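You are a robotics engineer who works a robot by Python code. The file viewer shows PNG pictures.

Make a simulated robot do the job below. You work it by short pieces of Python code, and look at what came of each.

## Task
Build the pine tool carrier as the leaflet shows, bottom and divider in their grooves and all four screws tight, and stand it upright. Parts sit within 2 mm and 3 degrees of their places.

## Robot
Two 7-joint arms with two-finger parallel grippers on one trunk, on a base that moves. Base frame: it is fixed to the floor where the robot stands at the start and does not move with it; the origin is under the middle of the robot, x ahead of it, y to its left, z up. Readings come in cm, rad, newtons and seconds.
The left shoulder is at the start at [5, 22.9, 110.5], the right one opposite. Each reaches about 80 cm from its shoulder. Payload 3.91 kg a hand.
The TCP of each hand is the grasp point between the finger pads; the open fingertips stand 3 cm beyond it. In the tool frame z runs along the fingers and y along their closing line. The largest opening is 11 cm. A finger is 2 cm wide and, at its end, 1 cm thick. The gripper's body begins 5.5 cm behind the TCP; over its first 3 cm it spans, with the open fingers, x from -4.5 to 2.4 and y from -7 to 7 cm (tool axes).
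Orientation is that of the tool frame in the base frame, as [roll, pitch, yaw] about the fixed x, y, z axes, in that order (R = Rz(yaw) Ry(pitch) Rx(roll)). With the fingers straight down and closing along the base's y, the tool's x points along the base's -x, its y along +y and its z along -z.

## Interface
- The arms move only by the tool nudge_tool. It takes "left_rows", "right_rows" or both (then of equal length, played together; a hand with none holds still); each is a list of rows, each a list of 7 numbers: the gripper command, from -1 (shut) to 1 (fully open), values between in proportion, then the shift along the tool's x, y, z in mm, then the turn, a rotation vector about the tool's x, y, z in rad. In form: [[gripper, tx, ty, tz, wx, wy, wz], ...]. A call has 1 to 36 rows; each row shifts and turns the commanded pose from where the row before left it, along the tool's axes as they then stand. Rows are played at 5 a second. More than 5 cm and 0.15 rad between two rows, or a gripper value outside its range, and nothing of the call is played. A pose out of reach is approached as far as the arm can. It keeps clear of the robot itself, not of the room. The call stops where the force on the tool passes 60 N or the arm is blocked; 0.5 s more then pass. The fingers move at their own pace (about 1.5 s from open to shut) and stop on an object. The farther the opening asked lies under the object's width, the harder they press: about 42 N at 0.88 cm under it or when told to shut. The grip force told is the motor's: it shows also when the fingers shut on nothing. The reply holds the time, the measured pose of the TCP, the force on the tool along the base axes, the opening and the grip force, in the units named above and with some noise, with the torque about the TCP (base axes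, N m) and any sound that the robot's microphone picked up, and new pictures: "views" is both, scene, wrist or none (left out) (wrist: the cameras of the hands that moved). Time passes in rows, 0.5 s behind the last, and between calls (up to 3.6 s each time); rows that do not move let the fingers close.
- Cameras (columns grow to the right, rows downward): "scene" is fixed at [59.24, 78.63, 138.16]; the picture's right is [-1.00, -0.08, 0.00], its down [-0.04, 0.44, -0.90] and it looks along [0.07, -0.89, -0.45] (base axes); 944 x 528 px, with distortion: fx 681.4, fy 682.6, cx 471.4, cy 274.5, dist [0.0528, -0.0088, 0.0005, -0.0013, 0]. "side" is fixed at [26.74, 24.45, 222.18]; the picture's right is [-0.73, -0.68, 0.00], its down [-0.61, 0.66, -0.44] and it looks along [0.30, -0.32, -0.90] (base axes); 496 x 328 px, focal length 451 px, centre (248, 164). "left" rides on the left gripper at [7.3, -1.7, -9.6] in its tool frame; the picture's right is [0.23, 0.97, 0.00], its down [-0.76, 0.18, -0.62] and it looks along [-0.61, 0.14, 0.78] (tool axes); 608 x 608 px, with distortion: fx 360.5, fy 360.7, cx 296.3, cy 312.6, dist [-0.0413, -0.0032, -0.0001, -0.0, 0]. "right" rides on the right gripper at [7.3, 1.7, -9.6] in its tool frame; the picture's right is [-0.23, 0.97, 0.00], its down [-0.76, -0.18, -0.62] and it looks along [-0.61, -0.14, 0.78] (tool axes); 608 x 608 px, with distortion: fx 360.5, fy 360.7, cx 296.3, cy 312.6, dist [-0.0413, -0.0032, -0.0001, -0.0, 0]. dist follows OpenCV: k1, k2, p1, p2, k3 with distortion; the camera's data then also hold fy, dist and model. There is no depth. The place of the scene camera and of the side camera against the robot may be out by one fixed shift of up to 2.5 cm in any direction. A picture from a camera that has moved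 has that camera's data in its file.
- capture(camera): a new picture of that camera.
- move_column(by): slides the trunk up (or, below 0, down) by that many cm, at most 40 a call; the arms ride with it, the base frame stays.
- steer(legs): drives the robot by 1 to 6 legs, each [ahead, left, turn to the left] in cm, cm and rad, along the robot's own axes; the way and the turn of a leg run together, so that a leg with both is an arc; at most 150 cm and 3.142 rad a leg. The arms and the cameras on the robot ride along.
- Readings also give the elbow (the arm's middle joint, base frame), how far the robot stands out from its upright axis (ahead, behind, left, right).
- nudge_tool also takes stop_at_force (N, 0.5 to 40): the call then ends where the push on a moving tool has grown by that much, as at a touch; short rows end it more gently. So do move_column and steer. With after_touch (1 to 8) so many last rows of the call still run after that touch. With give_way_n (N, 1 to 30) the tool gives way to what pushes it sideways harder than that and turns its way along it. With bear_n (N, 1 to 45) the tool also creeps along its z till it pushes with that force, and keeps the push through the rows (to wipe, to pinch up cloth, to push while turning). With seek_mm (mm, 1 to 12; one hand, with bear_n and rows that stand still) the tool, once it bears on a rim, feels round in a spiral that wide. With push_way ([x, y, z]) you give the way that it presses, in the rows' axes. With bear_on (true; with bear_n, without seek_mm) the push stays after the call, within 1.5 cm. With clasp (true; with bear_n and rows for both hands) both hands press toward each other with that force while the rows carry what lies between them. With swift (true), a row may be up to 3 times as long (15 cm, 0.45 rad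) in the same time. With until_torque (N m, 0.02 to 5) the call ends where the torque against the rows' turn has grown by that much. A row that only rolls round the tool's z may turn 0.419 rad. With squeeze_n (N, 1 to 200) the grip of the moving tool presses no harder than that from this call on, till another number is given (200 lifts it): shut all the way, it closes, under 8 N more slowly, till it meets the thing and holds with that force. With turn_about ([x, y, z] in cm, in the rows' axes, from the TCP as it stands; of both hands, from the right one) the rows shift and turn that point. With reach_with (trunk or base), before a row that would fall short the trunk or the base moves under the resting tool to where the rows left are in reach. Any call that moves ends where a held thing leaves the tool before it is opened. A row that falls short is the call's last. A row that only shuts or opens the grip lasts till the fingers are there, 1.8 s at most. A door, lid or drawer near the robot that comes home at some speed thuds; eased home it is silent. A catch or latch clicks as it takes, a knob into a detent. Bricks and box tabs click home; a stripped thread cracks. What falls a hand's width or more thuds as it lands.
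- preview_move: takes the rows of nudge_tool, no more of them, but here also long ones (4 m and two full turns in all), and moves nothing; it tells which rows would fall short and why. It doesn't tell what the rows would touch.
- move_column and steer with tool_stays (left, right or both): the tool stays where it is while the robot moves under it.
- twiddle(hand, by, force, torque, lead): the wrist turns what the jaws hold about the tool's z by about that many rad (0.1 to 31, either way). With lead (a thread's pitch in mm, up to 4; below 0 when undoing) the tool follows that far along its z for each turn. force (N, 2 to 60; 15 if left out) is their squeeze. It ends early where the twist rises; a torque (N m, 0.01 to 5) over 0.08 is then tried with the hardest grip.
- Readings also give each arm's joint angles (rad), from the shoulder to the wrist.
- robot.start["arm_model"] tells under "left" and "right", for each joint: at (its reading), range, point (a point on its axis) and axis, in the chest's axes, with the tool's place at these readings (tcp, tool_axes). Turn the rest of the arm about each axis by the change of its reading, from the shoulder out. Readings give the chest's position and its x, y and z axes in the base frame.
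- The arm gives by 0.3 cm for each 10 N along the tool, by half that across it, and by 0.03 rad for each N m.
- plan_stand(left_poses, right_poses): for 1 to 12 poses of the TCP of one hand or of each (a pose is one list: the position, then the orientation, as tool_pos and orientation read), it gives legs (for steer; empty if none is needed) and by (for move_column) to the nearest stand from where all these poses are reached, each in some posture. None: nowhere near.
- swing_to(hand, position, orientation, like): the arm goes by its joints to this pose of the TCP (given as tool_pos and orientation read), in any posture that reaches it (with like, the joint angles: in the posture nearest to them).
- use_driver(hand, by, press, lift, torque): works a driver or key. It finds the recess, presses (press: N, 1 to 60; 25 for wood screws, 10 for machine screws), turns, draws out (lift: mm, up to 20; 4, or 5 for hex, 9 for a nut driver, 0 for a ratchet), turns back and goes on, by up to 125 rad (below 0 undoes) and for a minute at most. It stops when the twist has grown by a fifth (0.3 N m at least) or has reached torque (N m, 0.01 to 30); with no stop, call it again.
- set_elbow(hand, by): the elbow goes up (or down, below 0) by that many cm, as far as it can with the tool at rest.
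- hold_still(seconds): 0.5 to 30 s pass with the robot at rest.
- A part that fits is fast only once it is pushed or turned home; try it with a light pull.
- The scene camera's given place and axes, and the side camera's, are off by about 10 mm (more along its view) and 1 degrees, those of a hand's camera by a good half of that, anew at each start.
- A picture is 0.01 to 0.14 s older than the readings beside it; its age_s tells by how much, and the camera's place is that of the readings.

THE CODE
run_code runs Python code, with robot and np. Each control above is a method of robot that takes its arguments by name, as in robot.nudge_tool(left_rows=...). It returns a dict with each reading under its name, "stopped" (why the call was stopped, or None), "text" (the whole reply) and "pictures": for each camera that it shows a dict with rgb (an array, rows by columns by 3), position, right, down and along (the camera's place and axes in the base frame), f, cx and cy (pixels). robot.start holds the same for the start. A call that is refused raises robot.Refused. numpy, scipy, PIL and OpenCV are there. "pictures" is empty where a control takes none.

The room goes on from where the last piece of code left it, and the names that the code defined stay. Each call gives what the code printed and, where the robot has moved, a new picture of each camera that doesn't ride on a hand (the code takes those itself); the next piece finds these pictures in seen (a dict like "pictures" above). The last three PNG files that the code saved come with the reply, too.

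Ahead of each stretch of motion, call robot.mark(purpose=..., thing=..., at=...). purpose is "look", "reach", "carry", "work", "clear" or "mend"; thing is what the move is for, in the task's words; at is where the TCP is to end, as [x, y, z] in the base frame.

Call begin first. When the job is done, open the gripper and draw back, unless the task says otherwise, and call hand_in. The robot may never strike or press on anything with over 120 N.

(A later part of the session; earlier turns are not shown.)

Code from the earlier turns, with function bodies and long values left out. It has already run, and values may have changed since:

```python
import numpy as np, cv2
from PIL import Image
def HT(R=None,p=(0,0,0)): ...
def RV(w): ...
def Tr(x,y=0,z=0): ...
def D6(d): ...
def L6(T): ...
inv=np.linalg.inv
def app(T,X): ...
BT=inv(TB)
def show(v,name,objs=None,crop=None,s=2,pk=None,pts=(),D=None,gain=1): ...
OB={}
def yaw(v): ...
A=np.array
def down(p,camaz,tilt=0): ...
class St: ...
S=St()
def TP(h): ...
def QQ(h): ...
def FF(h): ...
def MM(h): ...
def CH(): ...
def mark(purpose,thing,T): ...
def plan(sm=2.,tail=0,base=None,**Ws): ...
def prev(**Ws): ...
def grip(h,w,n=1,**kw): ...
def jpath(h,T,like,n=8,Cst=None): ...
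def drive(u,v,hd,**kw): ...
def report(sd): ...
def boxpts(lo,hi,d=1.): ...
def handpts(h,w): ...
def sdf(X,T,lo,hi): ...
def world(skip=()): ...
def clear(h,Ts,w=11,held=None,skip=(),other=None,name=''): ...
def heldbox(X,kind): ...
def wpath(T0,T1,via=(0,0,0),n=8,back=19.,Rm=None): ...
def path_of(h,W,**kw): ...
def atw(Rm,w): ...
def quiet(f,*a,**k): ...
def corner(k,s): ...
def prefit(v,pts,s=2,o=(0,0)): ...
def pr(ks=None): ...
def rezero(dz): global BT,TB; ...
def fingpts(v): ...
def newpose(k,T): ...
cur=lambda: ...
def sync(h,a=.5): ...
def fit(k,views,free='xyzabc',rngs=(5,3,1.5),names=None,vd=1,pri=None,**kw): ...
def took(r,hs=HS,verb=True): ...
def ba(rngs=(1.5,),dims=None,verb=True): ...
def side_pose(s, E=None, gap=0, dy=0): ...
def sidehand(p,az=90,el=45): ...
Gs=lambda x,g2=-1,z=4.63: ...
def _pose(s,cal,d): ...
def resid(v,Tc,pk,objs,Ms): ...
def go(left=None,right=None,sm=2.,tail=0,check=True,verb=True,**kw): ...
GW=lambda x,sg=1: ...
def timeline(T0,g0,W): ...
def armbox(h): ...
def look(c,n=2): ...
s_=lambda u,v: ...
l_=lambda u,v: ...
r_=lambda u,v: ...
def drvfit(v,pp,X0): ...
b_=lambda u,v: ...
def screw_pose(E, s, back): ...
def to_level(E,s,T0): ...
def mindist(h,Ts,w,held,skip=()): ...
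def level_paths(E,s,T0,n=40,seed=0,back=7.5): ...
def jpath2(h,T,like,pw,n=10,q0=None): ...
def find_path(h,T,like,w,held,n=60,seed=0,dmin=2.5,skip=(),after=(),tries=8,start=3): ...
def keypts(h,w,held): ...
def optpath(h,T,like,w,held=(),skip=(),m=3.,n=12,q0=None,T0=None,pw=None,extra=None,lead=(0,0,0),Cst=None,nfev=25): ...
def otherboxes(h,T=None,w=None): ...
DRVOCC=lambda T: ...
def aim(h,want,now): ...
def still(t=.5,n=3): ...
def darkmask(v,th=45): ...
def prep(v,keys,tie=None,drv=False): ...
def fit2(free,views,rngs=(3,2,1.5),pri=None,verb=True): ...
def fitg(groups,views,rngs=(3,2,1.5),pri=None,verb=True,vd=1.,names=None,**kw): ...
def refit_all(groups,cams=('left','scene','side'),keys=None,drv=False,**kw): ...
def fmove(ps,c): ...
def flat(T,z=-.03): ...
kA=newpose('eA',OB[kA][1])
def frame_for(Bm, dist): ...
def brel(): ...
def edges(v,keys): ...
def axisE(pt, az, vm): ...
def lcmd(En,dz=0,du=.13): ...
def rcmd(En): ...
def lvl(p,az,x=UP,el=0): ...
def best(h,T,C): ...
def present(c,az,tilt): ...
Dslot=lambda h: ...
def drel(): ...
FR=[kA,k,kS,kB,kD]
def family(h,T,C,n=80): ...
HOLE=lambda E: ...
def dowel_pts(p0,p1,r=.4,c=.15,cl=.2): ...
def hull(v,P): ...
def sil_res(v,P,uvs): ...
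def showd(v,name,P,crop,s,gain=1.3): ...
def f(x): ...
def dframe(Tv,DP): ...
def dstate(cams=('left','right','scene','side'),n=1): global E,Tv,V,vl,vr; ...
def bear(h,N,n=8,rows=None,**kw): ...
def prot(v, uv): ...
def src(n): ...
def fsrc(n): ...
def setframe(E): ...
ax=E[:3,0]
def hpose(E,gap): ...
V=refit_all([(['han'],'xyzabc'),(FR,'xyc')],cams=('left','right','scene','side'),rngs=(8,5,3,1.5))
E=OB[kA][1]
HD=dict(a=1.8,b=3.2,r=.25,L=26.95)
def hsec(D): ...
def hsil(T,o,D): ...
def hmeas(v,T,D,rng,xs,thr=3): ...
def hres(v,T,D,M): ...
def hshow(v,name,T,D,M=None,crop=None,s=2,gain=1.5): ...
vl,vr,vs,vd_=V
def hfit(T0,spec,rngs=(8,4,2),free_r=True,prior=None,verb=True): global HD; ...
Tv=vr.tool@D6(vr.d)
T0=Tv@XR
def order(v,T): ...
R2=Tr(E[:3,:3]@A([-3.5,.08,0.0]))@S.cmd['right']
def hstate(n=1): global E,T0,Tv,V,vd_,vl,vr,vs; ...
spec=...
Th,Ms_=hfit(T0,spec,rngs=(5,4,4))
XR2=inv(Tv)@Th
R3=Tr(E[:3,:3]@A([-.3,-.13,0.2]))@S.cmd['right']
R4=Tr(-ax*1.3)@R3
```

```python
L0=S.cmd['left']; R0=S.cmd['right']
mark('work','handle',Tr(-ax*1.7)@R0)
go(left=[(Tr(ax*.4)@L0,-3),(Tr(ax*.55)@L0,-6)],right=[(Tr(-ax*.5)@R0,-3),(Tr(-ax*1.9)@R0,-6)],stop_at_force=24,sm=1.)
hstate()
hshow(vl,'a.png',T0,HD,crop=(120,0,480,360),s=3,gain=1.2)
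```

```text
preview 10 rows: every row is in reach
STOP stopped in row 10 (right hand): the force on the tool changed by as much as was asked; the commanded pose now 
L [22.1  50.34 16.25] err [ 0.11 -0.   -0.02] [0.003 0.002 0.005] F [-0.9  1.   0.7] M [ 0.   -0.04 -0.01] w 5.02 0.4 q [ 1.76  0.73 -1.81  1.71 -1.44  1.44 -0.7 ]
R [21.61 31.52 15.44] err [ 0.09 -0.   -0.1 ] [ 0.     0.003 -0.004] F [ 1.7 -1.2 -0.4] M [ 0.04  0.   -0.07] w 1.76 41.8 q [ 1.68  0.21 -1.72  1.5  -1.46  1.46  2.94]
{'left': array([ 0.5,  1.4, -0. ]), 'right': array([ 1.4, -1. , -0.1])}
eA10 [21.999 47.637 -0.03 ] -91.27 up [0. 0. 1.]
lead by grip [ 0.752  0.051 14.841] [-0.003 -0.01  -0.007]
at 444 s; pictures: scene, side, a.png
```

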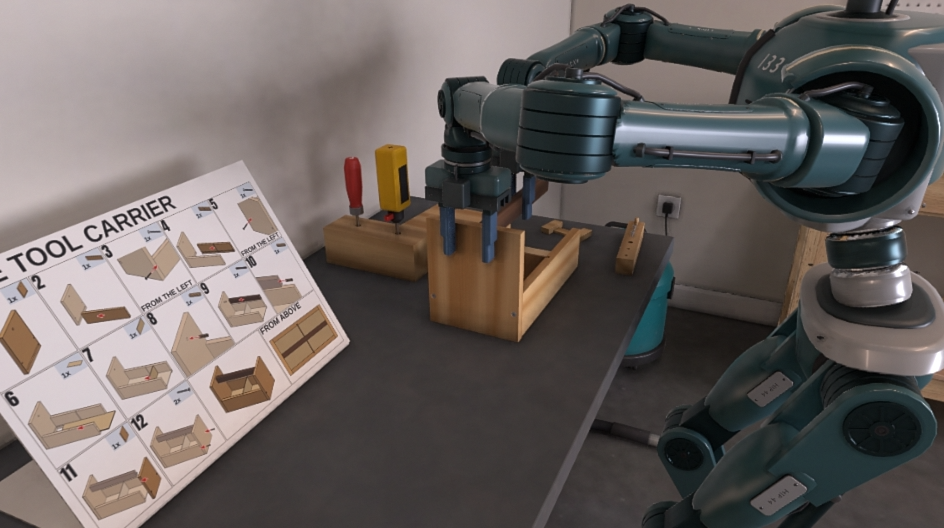

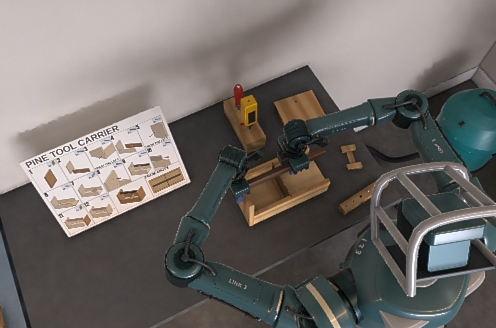

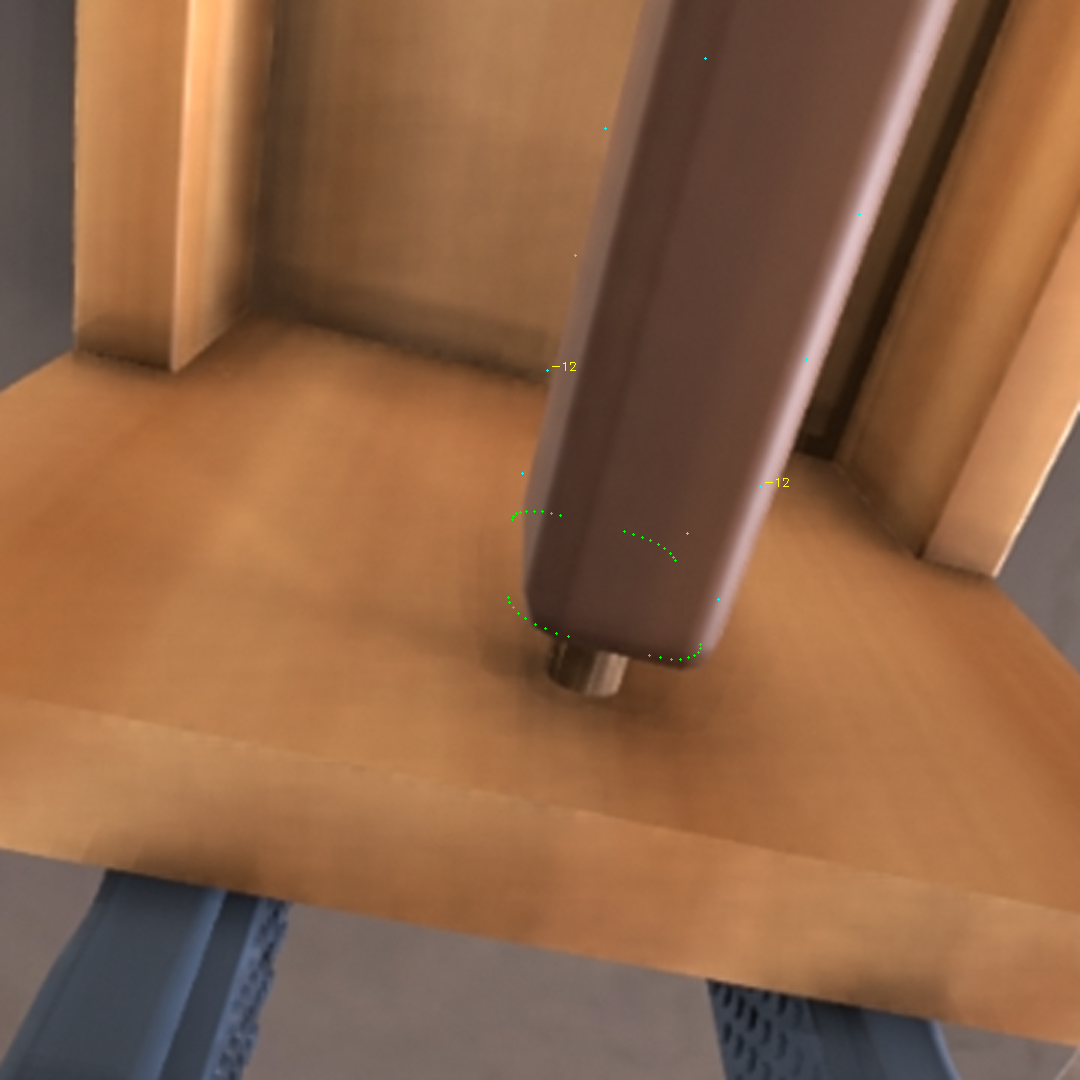

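```python
L0=S.cmd['left']; R0=S.cmd['right']
mark('work','handle',Tr(-ax*.7)@R0)
go(left=[(Tr(ax*1.1)@L0,-4),(Tr(ax*1.7)@L0,-6)],right=[(Tr(-ax*.5)@R0,-4),(Tr(-ax*1.6)@R0,-6)],stop_at_force=40,sm=1.)
hstate()
hshow(vl,'a.png',T0,HD,crop=(120,0,480,360),s=3,gain=1.2)
```

```text
preview 11 rows: every row is in reach
L [22.07 50.1  16.24] err [ 0.12  1.45 -0.03] [0.013 0.004 0.008] F [ 3.4 38.8  2.9] M [-0.35  0.01 -0.39] w 5.05 0.3 q [ 1.76  0.72 -1.81  1.7  -1.45  1.45 -0.69]
R [21.67 31.91 15.38] err [ 0.11 -1.22 -0.16] [-0.017  0.003 -0.003] F [ -3.4 -36.7   2.5] M [-0.15 -0.    0.27] w 1.77 41.4 q [ 1.68  0.19 -1.72  1.48 -1.46  1.47  2.93]
{'left': array([ 2.8, 38.2,  2.8]), 'right': array([ -3.3, -35.7,   1.9])}
eA10 [21.957 47.553 -0.03 ] -91.03 up [0. 0. 1.]
lead by grip [ 0.493  0.119 14.484] [-0.003 -0.027 -0.006]
at 447 s; pictures: scene, side, a.png
```

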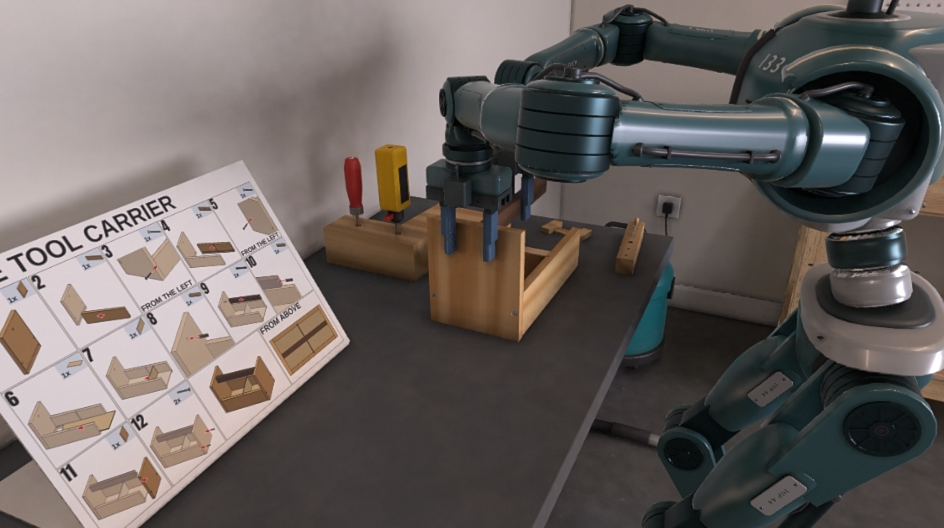

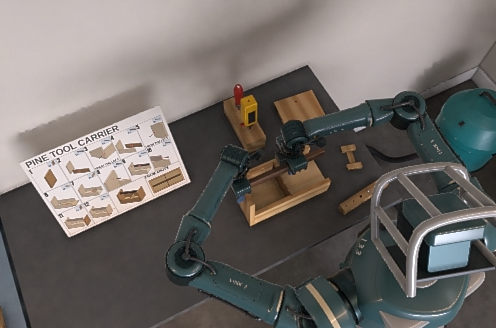

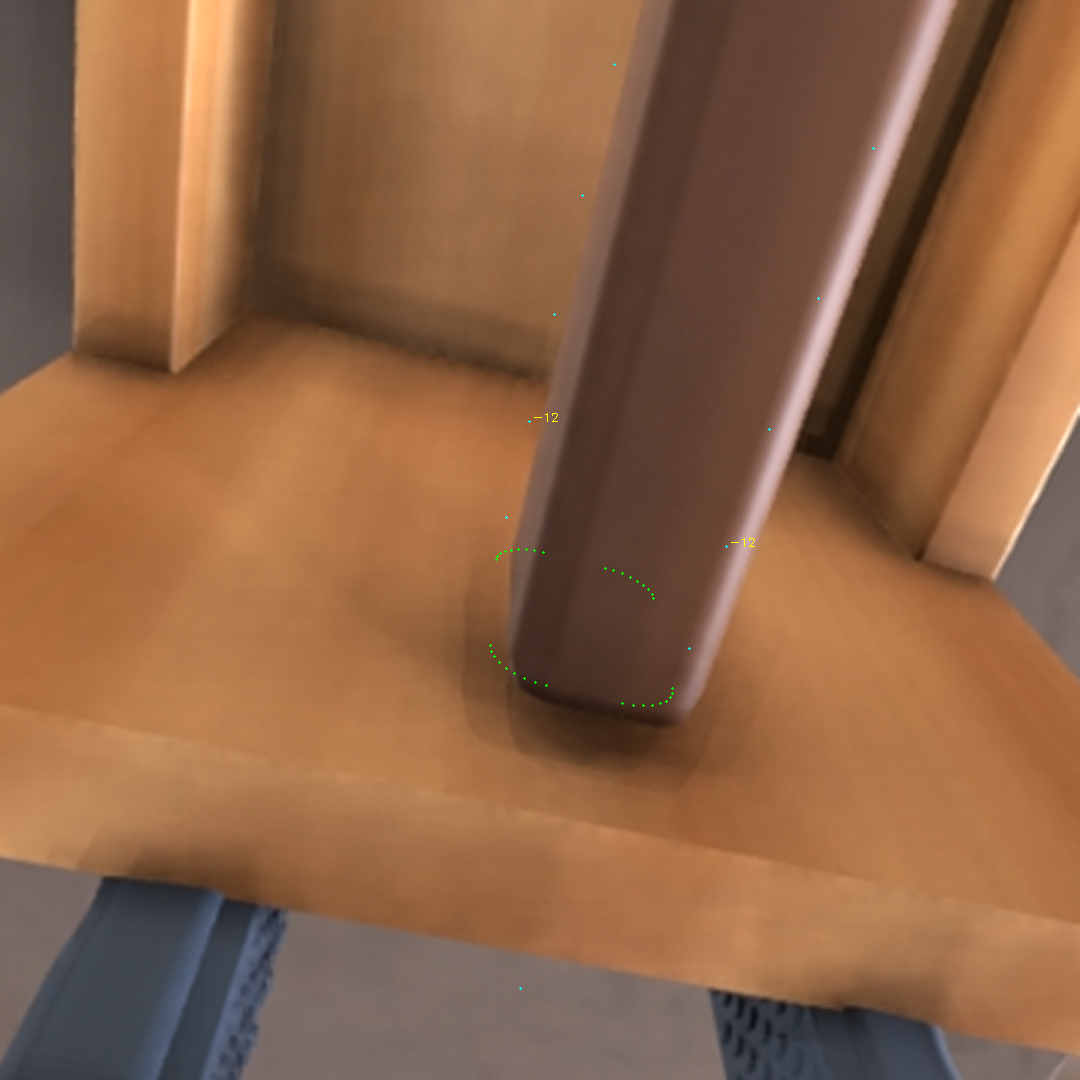

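```python
def gapshow(v,E,gaps,name,crop=(260,170,380,280),s=8):
    a=show(v,None,crop=crop,s=s,gain=1.4); c=A(crop[:2])
    for g,col in zip(gaps,[(0,255,0),(0,255,255),(255,255,0),(255,0,255)]):
        P=hsec(HD); P=P[P[:,1]>0]; X=app(E,np.c_[np.full(len(P),g),P[:,0]-.04,P[:,1]+14.93])
        for u in ((v.proj(X)-c+.5)*s-.5).round().astype(int): cv2.circle(a,tuple(map(int,u)),2,col,-1)
    Image.fromarray(a).save(name)
gapshow(vl,E,[0,.2,.4,.6],'a.png'); show(vl,'b.png',{q:OB[q] for q in FR},s=1.5); show(vr,'c.png',{q:OB[q] for q in FR},s=1.5)
```

```text
at 447 s; pictures: a.png, b.png, c.png
```

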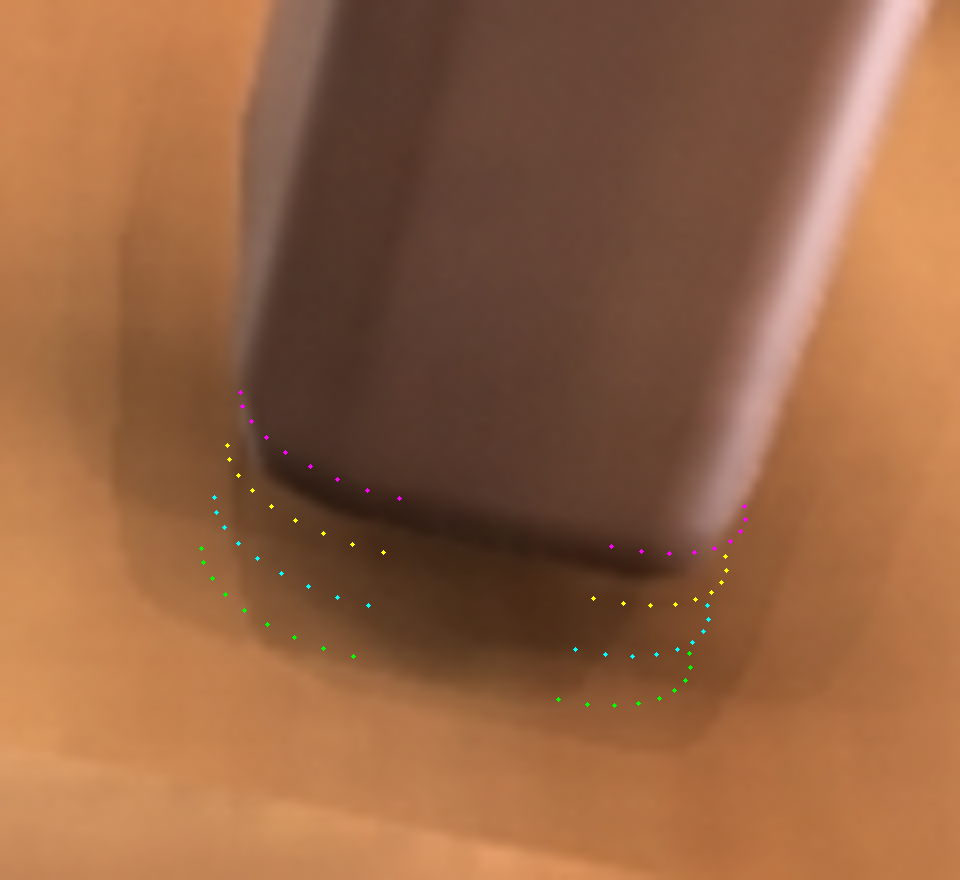

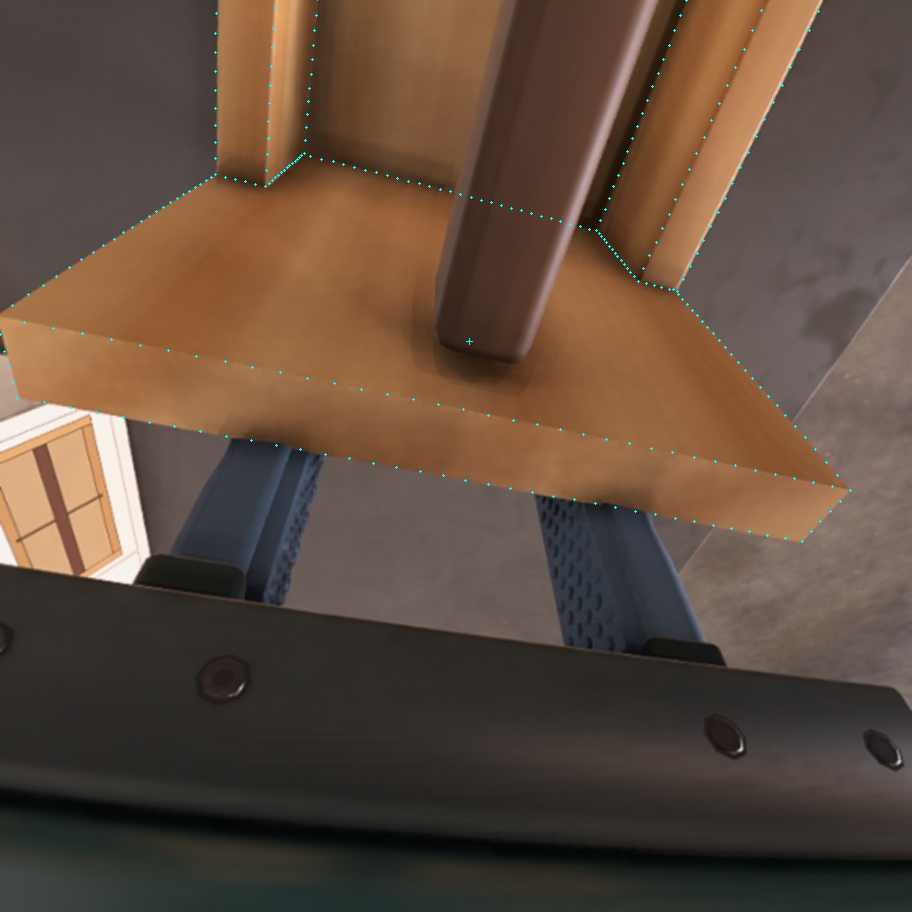

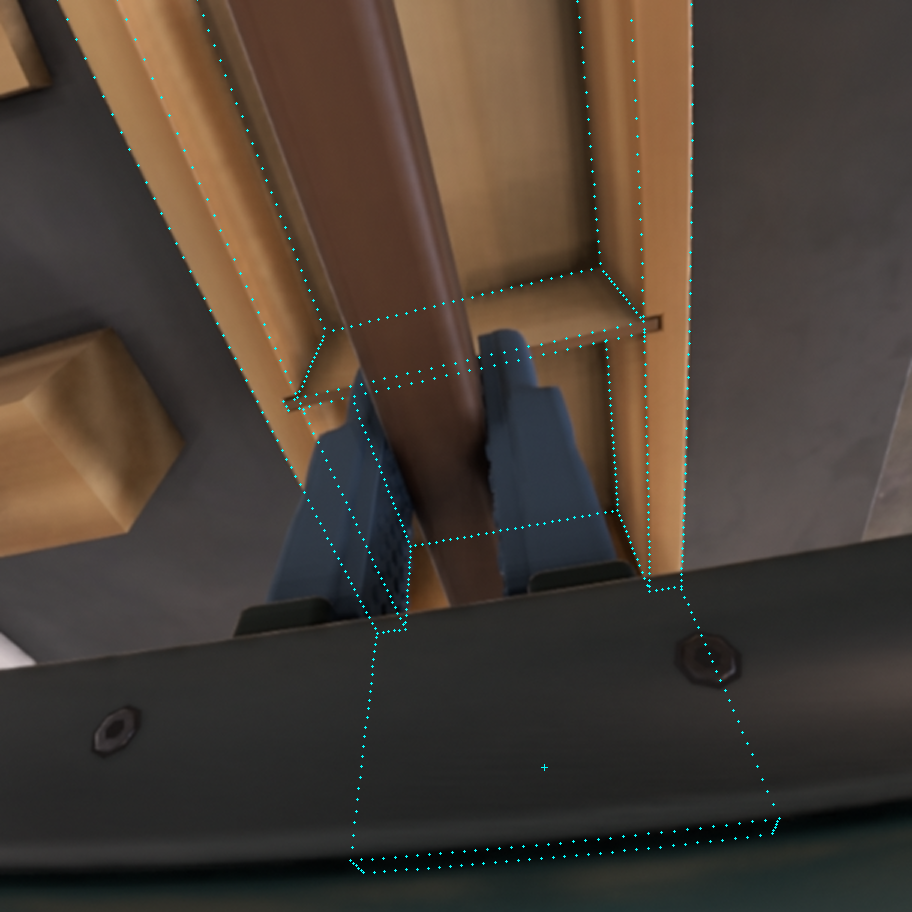

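```python
def wrench_at(h,p):
    F=-BT[:3,:3]@A(S.r[h+'_mean force']); M=-MM(h); r=(TP(h)[:3,3]-p)/100
    return np.round(F,1),np.round(M+np.cross(r,F),2)
print(wrench_at('right',app(E,[1.2,-.04,14.93])))
for t in S.log[-60:]:
    if t and ('pushed' in t or 'bear' in t or 'sank' in t or 'click' in t or 'sound' in t): print(t[:600].replace('\n',' | ')); print()
print(S.log[-1])
```

```text
(array([ 3.3, 35.7, -1.9]), array([0.23, 0.03, 0.05]))
clock: 446.7
left_tool_pos: [65.91, -10.6, 98.28]
left_orientation: [3.137, 0.013, -1.937]
left_force: [16.4, 34.6, 3.1]
left_mean force: [15.86, 34.85, 2.82]
left_wrist_torque: [-0.29, 0.14, -0.35]
left_width: 5.05
left_gripper_force: 0.0
left_joint angles: [1.758, 0.716, -1.81, 1.705, -1.45, 1.452, -0.689]
left_elbow: [54.52, 16.59, 120.8]
right_tool_pos: [59.21, -27.51, 97.42]
right_orientation: [3.139, -0.017, -1.95]
right_force: [-15.9, -31.9, 2.1]
right_mean force: [-15.47, -32.31, 1.87]
right_wrist_torque: [-0.13, 0.03, 0.34]
right_width: 1.77
right_gripper_force: 41.5
right_joint angles: [1.676, 0.192, -1.719, 1.477, -1.456, 1.47, 2.934]
right_elbow: [41.41, -51.1, 119.96]
trunk travel left (down, up): [-38.7, 11.6]
robot x, y, heading: [14.67, -15.11, -0.287]
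stands out: [53.6, 29.5, 48.6, 32.9]
chest position: [14.67, -15.14, 116.69]
chest axes: [[0.9596, -0.2814, 0.0004], [0.2814, 0.9596, -0.0003], [-0.0003, 0.0004, 1.0]]
at 447 s; pictures: none, as the robot has not moved
```

```python
L0=S.cmd['left']; R0=S.cmd['right']
def rot_at(T,w,p=None):
    p=T[:3,3] if p is None else A(p); return Tr(p)@HT(RV(w))@Tr(-p)@T
R5=Tr(-.05,0,.15)@rot_at(R0,[.022,0,0])
go(left=[(Tr(ax*.3)@L0,-6)],right=[(R5,-3),(Tr(-ax*.3)@R5,-3)],sm=1.)
hstate(); print(wrench_at('right',app(E,[1.2,-.04,14.93])))
gapshow(vl,E,[0,.2,.4,.6],'a.png')
```

```text
preview 7 rows: every row is in reach
L [21.98 49.69 16.17] err [ 0.04  1.35 -0.1 ] [0.015 0.005 0.011] F [-0.1 38.2  1.7] M [-0.33  0.05 -0.34] w 5.09 0.6 q [ 1.76  0.71 -1.81  1.7  -1.45  1.45 -0.68]
R [21.68 32.2  15.54] err [ 0.17 -1.22 -0.15] [-0.023  0.005 -0.003] F [ -1.4 -36.1   0. ] M [-0.22 -0.02  0.3 ] w 1.74 41.8 q [ 1.67  0.2  -1.71  1.48 -1.46  1.46  2.93]
{'left': array([ 0.3, 38.9,  1.2]), 'right': array([ -2. , -37. ,   0.2])}
eA10 [21.934 47.351 -0.03 ] -90.9 up [0. 0. 1.]
lead by grip [ 0.058  0.141 14.837] [-0.005 -0.011 -0.009]
(array([ 2. , 37. , -0.2]), array([ 0.02,  0.05, -0.15]))
at 449 s; pictures: scene, side, a.png
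```

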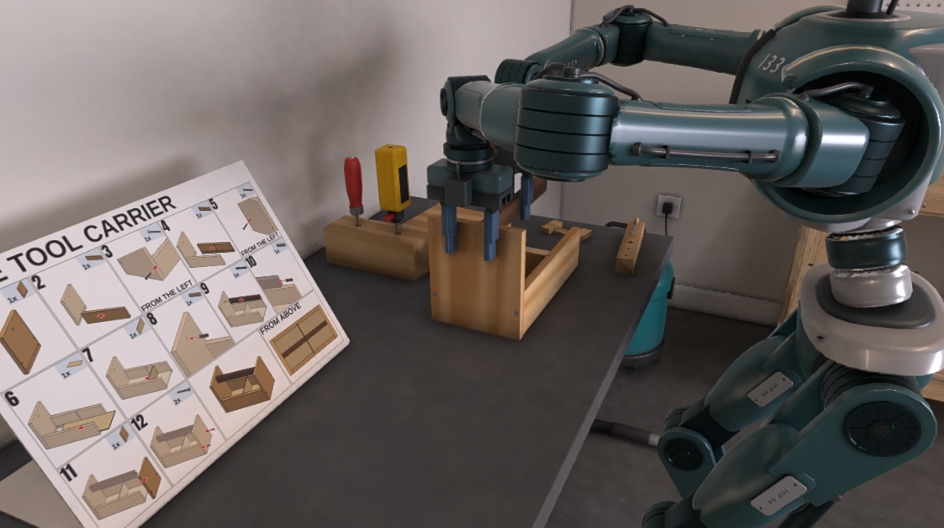

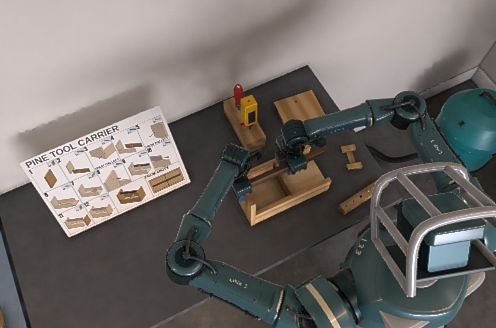

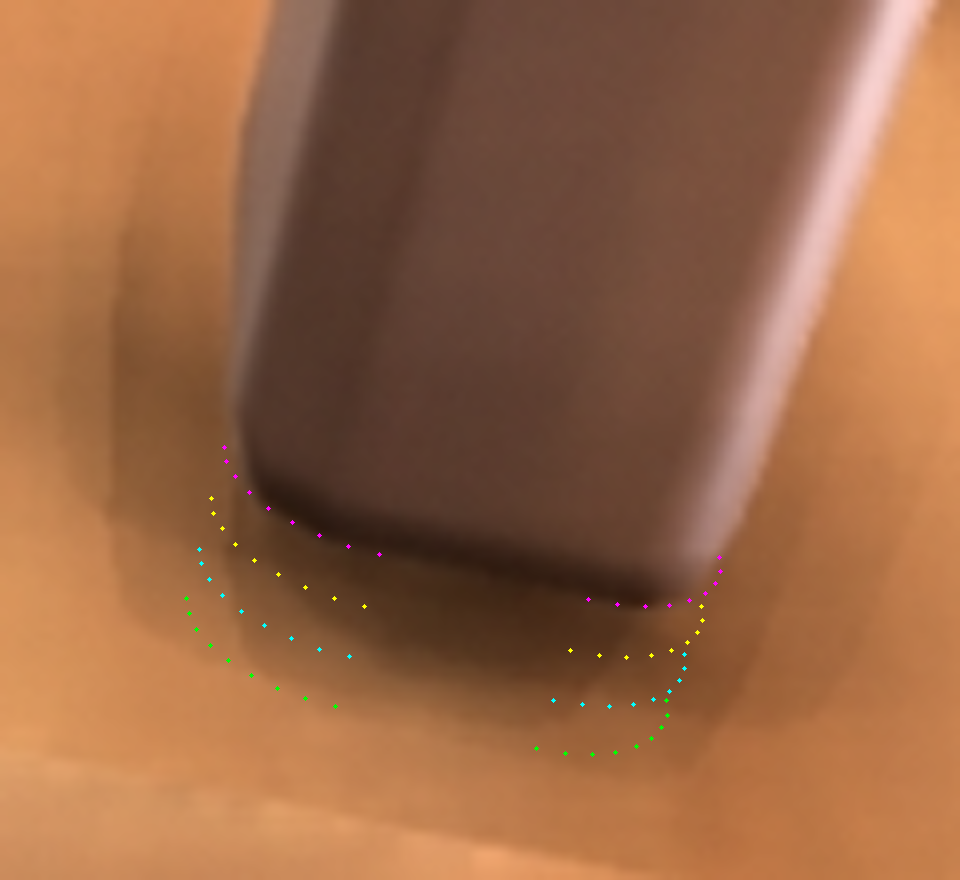

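```python
print(vl.d)
V=refit_all([(FR,'xyzabc')],cams=('left','right','scene','side'),keys=FR,rngs=(8,5,3,1.5)); vl,vr,vs,vd_=V; E=OB[kA][1]; print(vl.d,vr.d)
gapshow(vl,E,[0,.2,.4,.6],'a.png'); show(vl,'b.png',{q:OB[q] for q in FR},s=1.5); show(vs,'c.png',{q:OB[q] for q in FR},crop=(400,160,620,360),s=5)
```

```text
[0.104 0.01  0.05  0.001 0.    0.   ]
fit [('left', 487, 0.26), ('right', 353, 0.19), ('scene', 159, 0.15), ('side', 80, 0.18)]
eA10 [21.911 47.388  0.072] -90.84 up [-0.005 -0.002  1.   ]
   sd xyzabc [0.02  0.034 0.026 0.001 0.001 0.001]
[-0.082  0.015  0.019 -0.     0.     0.001] [ 0.105 -0.018 -0.054  0.     0.    -0.001]
at 449 s; pictures: a.png, b.png, c.png
```

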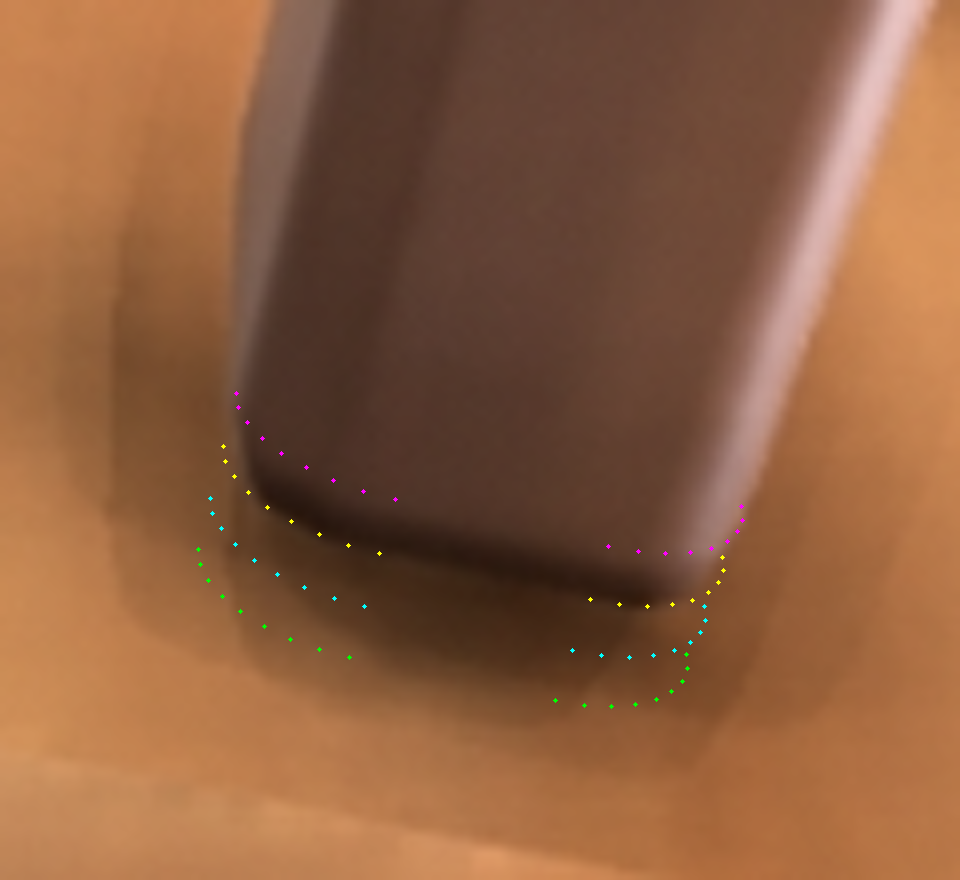

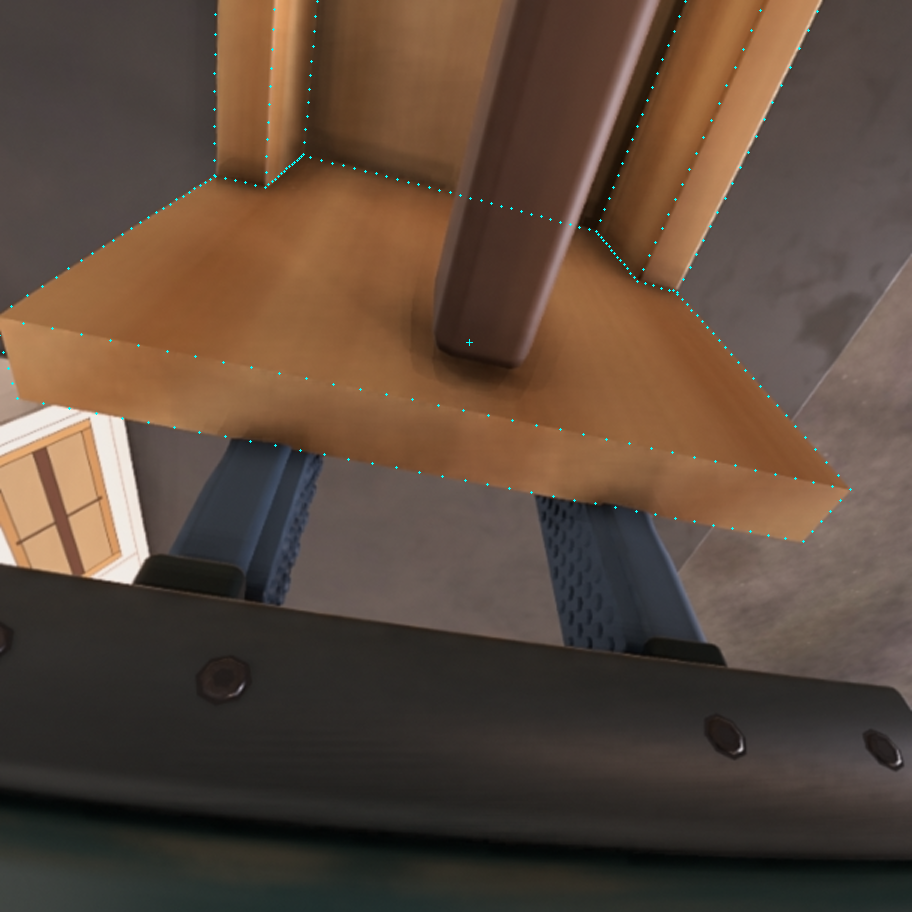

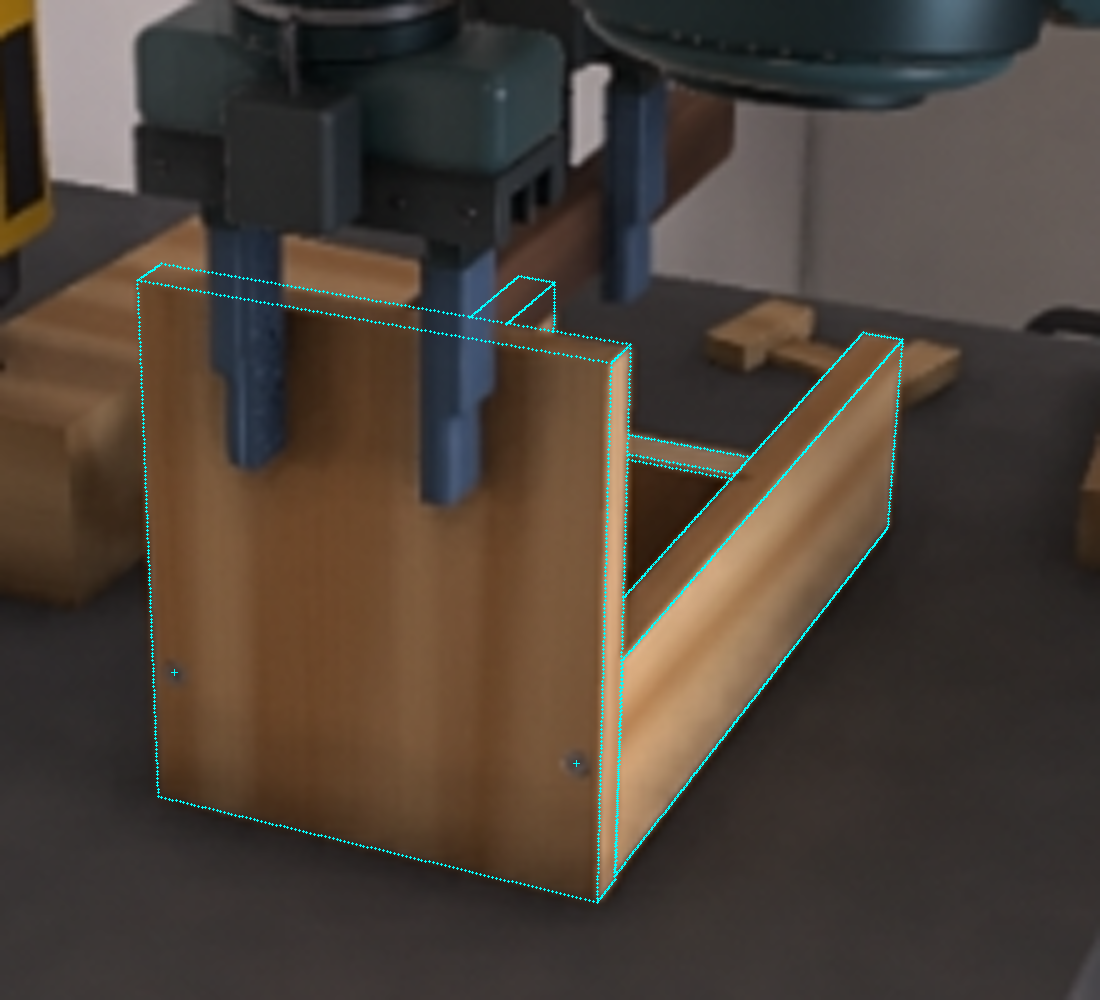

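```python
E=flat(E); setframe(E); ax=E[:3,0]; azf=yaw(ax)
L0=S.cmd['left']; R0=S.cmd['right']
Ru=Tr(ax*1.2)@rot_at(R0,[-.022,0,0]); Lu=Tr(-ax*1.25)@L0
Re=Tr(0,0,.12)@down(app(E,[27.35+1.0+.45,-.04,15.3]),azf)
mark('clear','handle',Ru)
go(left=[(Lu,-4)],right=[(Ru,-4)],sm=1.)
grip('right',3.2)
mark('reach','handle',Re)
go(right=[(Re,3.)])
grip('right',0.,squeeze_n=20)
OB['han']=('handle',HT(E[:3,:3],app(E,[13.87,-.04,14.93])))
still(.5,1)
V=refit_all([(FR,'xyc')],cams=('left','right','scene','side'),keys=FR,rngs=(8,5,3,1.5)); vl,vr,vs,vd_=V; E=OB[kA][1]
T0=HT(E[:3,:3],app(E,[13.87,-.04,14.93]))
gapshow(vl,E,[0,.2,.4,.6],'a.png'); hshow(vr,'b.png',T0,HD,s=1.5,gain=1.1); hshow(vs,'c.png',T0,HD,crop=(470,140,600,250),s=8)
```

```text
preview 5 rows: every row is in reach
L [21.87 49.79 16.22] err [-0.09  0.2  -0.05] [0.003 0.004 0.002] F [-0.6  4.8  0.9] M [-0.09  0.02 -0.07] w 5.09 0.4 q [ 1.76  0.72 -1.8   1.71 -1.45  1.45 -0.69]
R [21.44 32.06 15.5 ] err [-0.06 -0.17 -0.19] [-0.005  0.001 -0.007] F [ 2.2 -5.3 -0.3] M [-0.38  0.03 -0.06] w 1.77 42.3 q [ 1.68  0.2  -1.72  1.49 -1.46  1.46  2.95]
STOP: None {'left_mean force': [1.14, 3.48, 0.44], 'right_mean force': [-0.35, -1.3, -1.58]}
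R [21.35 32.36 15.66] err [-0.14  0.13 -0.03] [ 0.007 -0.004 -0.006] F [ 0.5 -0.2  0. ] M [0.   0.   0.02] w 3.27 0.1 q [ 1.68  0.2  -1.71  1.5  -1.46  1.46  2.95]
preview 7 rows: every row is in reach
R [21.39 18.58 15.4 ] err [-0.05 -0.02  0.01] [ 0.005  0.003 -0.005] F [ 0.7 -0.1  0.4] M [-0.02  0.02 -0.01] w 3.27 0.0 q [ 1.69  0.62 -1.74  1.78 -1.49  1.46  2.81]
STOP: None {'left_mean force': [0.4, 2.83, 1.0], 'right_mean force': [-0.25, -0.14, 0.2]}
R [21.48 18.46 15.4 ] err [ 0.03 -0.13  0.01] [ 0.003  0.002 -0.005] F [ 0.8 -0.8  0.8] M [-0.02  0.02  0.02] w 0.02 32.9 q [ 1.69  0.62 -1.74  1.78 -1.49  1.46  2.81]
{'left': array([-0.7,  2.7,  1. ]), 'right': array([ 0.3, -0.1,  0.1])}
fit [('left', 509, 0.27), ('right', 178, 0.2), ('scene', 164, 0.2), ('side', 91, 0.16)]
eA10 [21.841 47.084 -0.03 ] -91.1 up [0. 0. 1.]
   sd xyc [0.015 0.026 0.001]
at 455 s; pictures: scene, side, a.png, b.png, c.png
```

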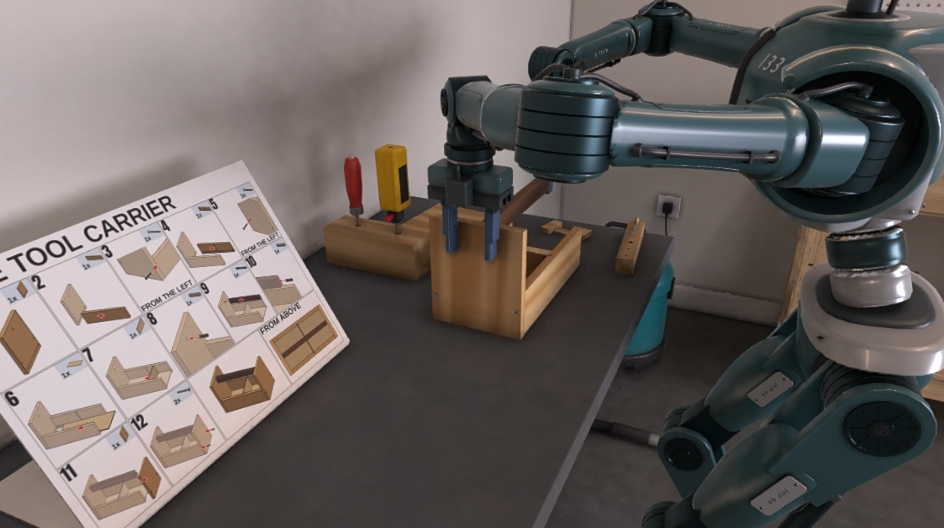

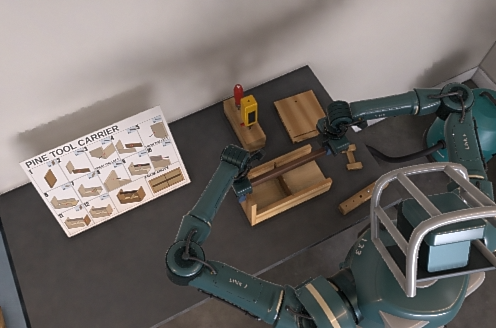

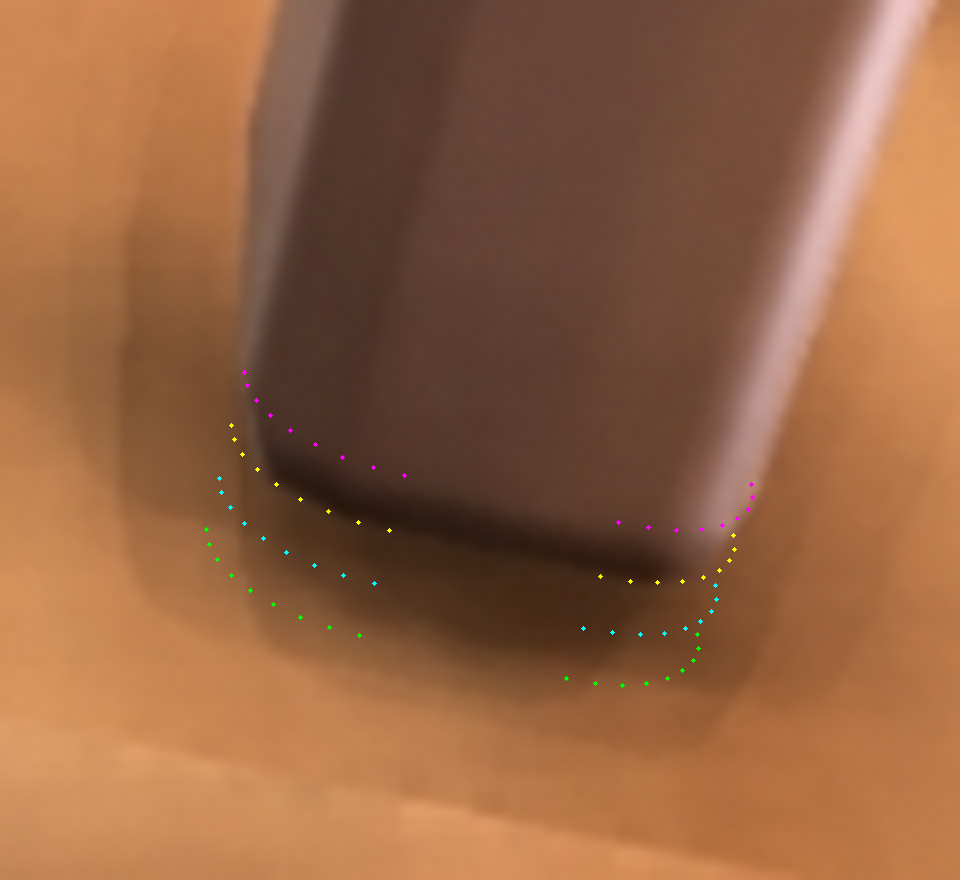

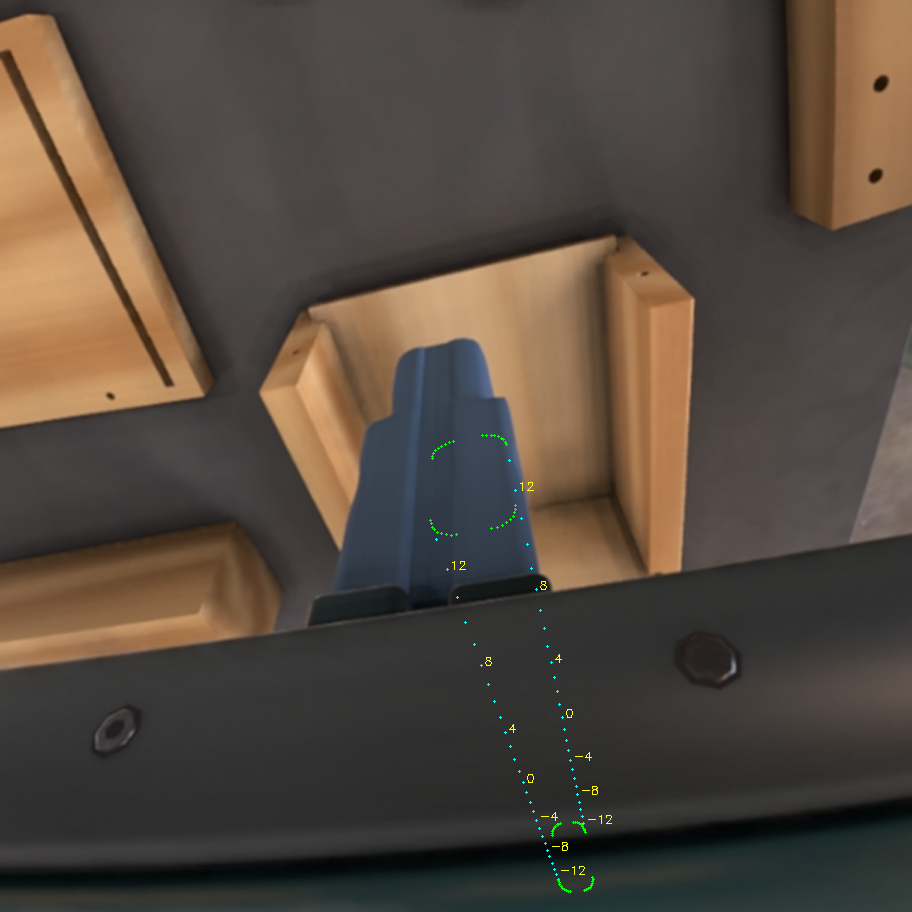

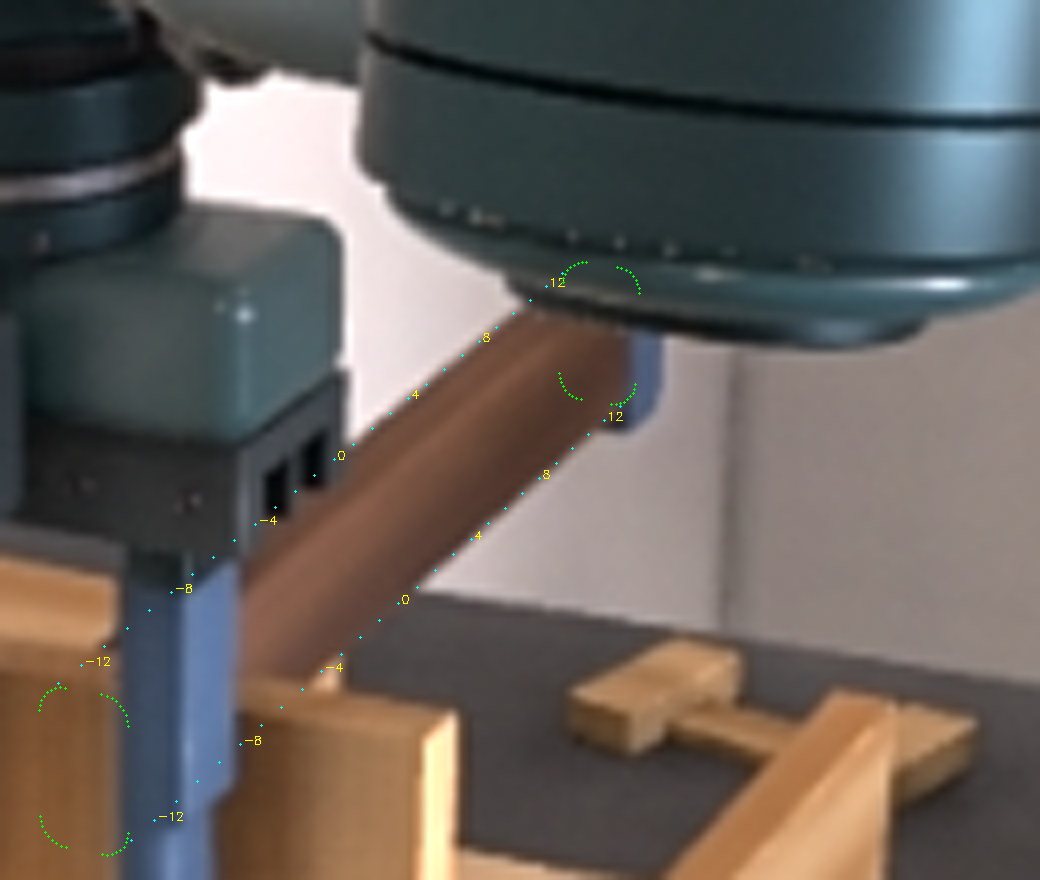

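```python
L0=S.cmd['left']; R0=S.cmd['right']; ax=E[:3,0]
R6=Tr(-ax*2.35)@rot_at(R0,[.028,0,0])
mark('work','handle',Tr(-ax*.65)@R0)
go(left=[(L0,-1),(Tr(ax*1.75)@L0,-9)],right=[(Tr(-ax*.3)@R0,-1),(R6,-9)],sm=1.,tail=2)
V=refit_all([(FR,'xyzabc')],cams=('left','right','scene','side'),keys=FR,rngs=(8,5,3,1.5)); vl,vr,vs,vd_=V; E=OB[kA][1]
gapshow(vl,E,[0,.2,.4,.6],'a.png')
```

```text
preview 11 rows: every row is in reach
STOP: None {'left_mean force': [15.46, 43.73, 1.88], 'right_mean force': [-17.27, -42.86, 2.68]}
L [21.98 49.83 16.04] err [ 0.05  1.98 -0.23] [0.014 0.001 0.007] F [-0.7 46.   1.4] M [-0.4  -0.01 -0.4 ] w 5.05 0.2 q [ 1.75  0.71 -1.8   1.71 -1.45  1.46 -0.68]
R [21.62 19.28 15.2 ] err [ 0.13 -1.66 -0.19] [-0.017  0.005 -0.015] F [ -0.6 -46.6   3.9] M [0.19 0.01 0.17] w 0.02 32.5 q [ 1.68  0.6  -1.72  1.77 -1.49  1.45  2.83]
fit [('left', 490, 0.24), ('right', 169, 0.18), ('scene', 165, 0.2), ('side', 89, 0.19)]
eA10 [21.838 47.298  0.011] -90.88 up [-0.002 -0.001  1.   ]
   sd xyzabc [0.02  0.035 0.026 0.001 0.001 0.001]
at 458 s; pictures: scene, side, a.png
```

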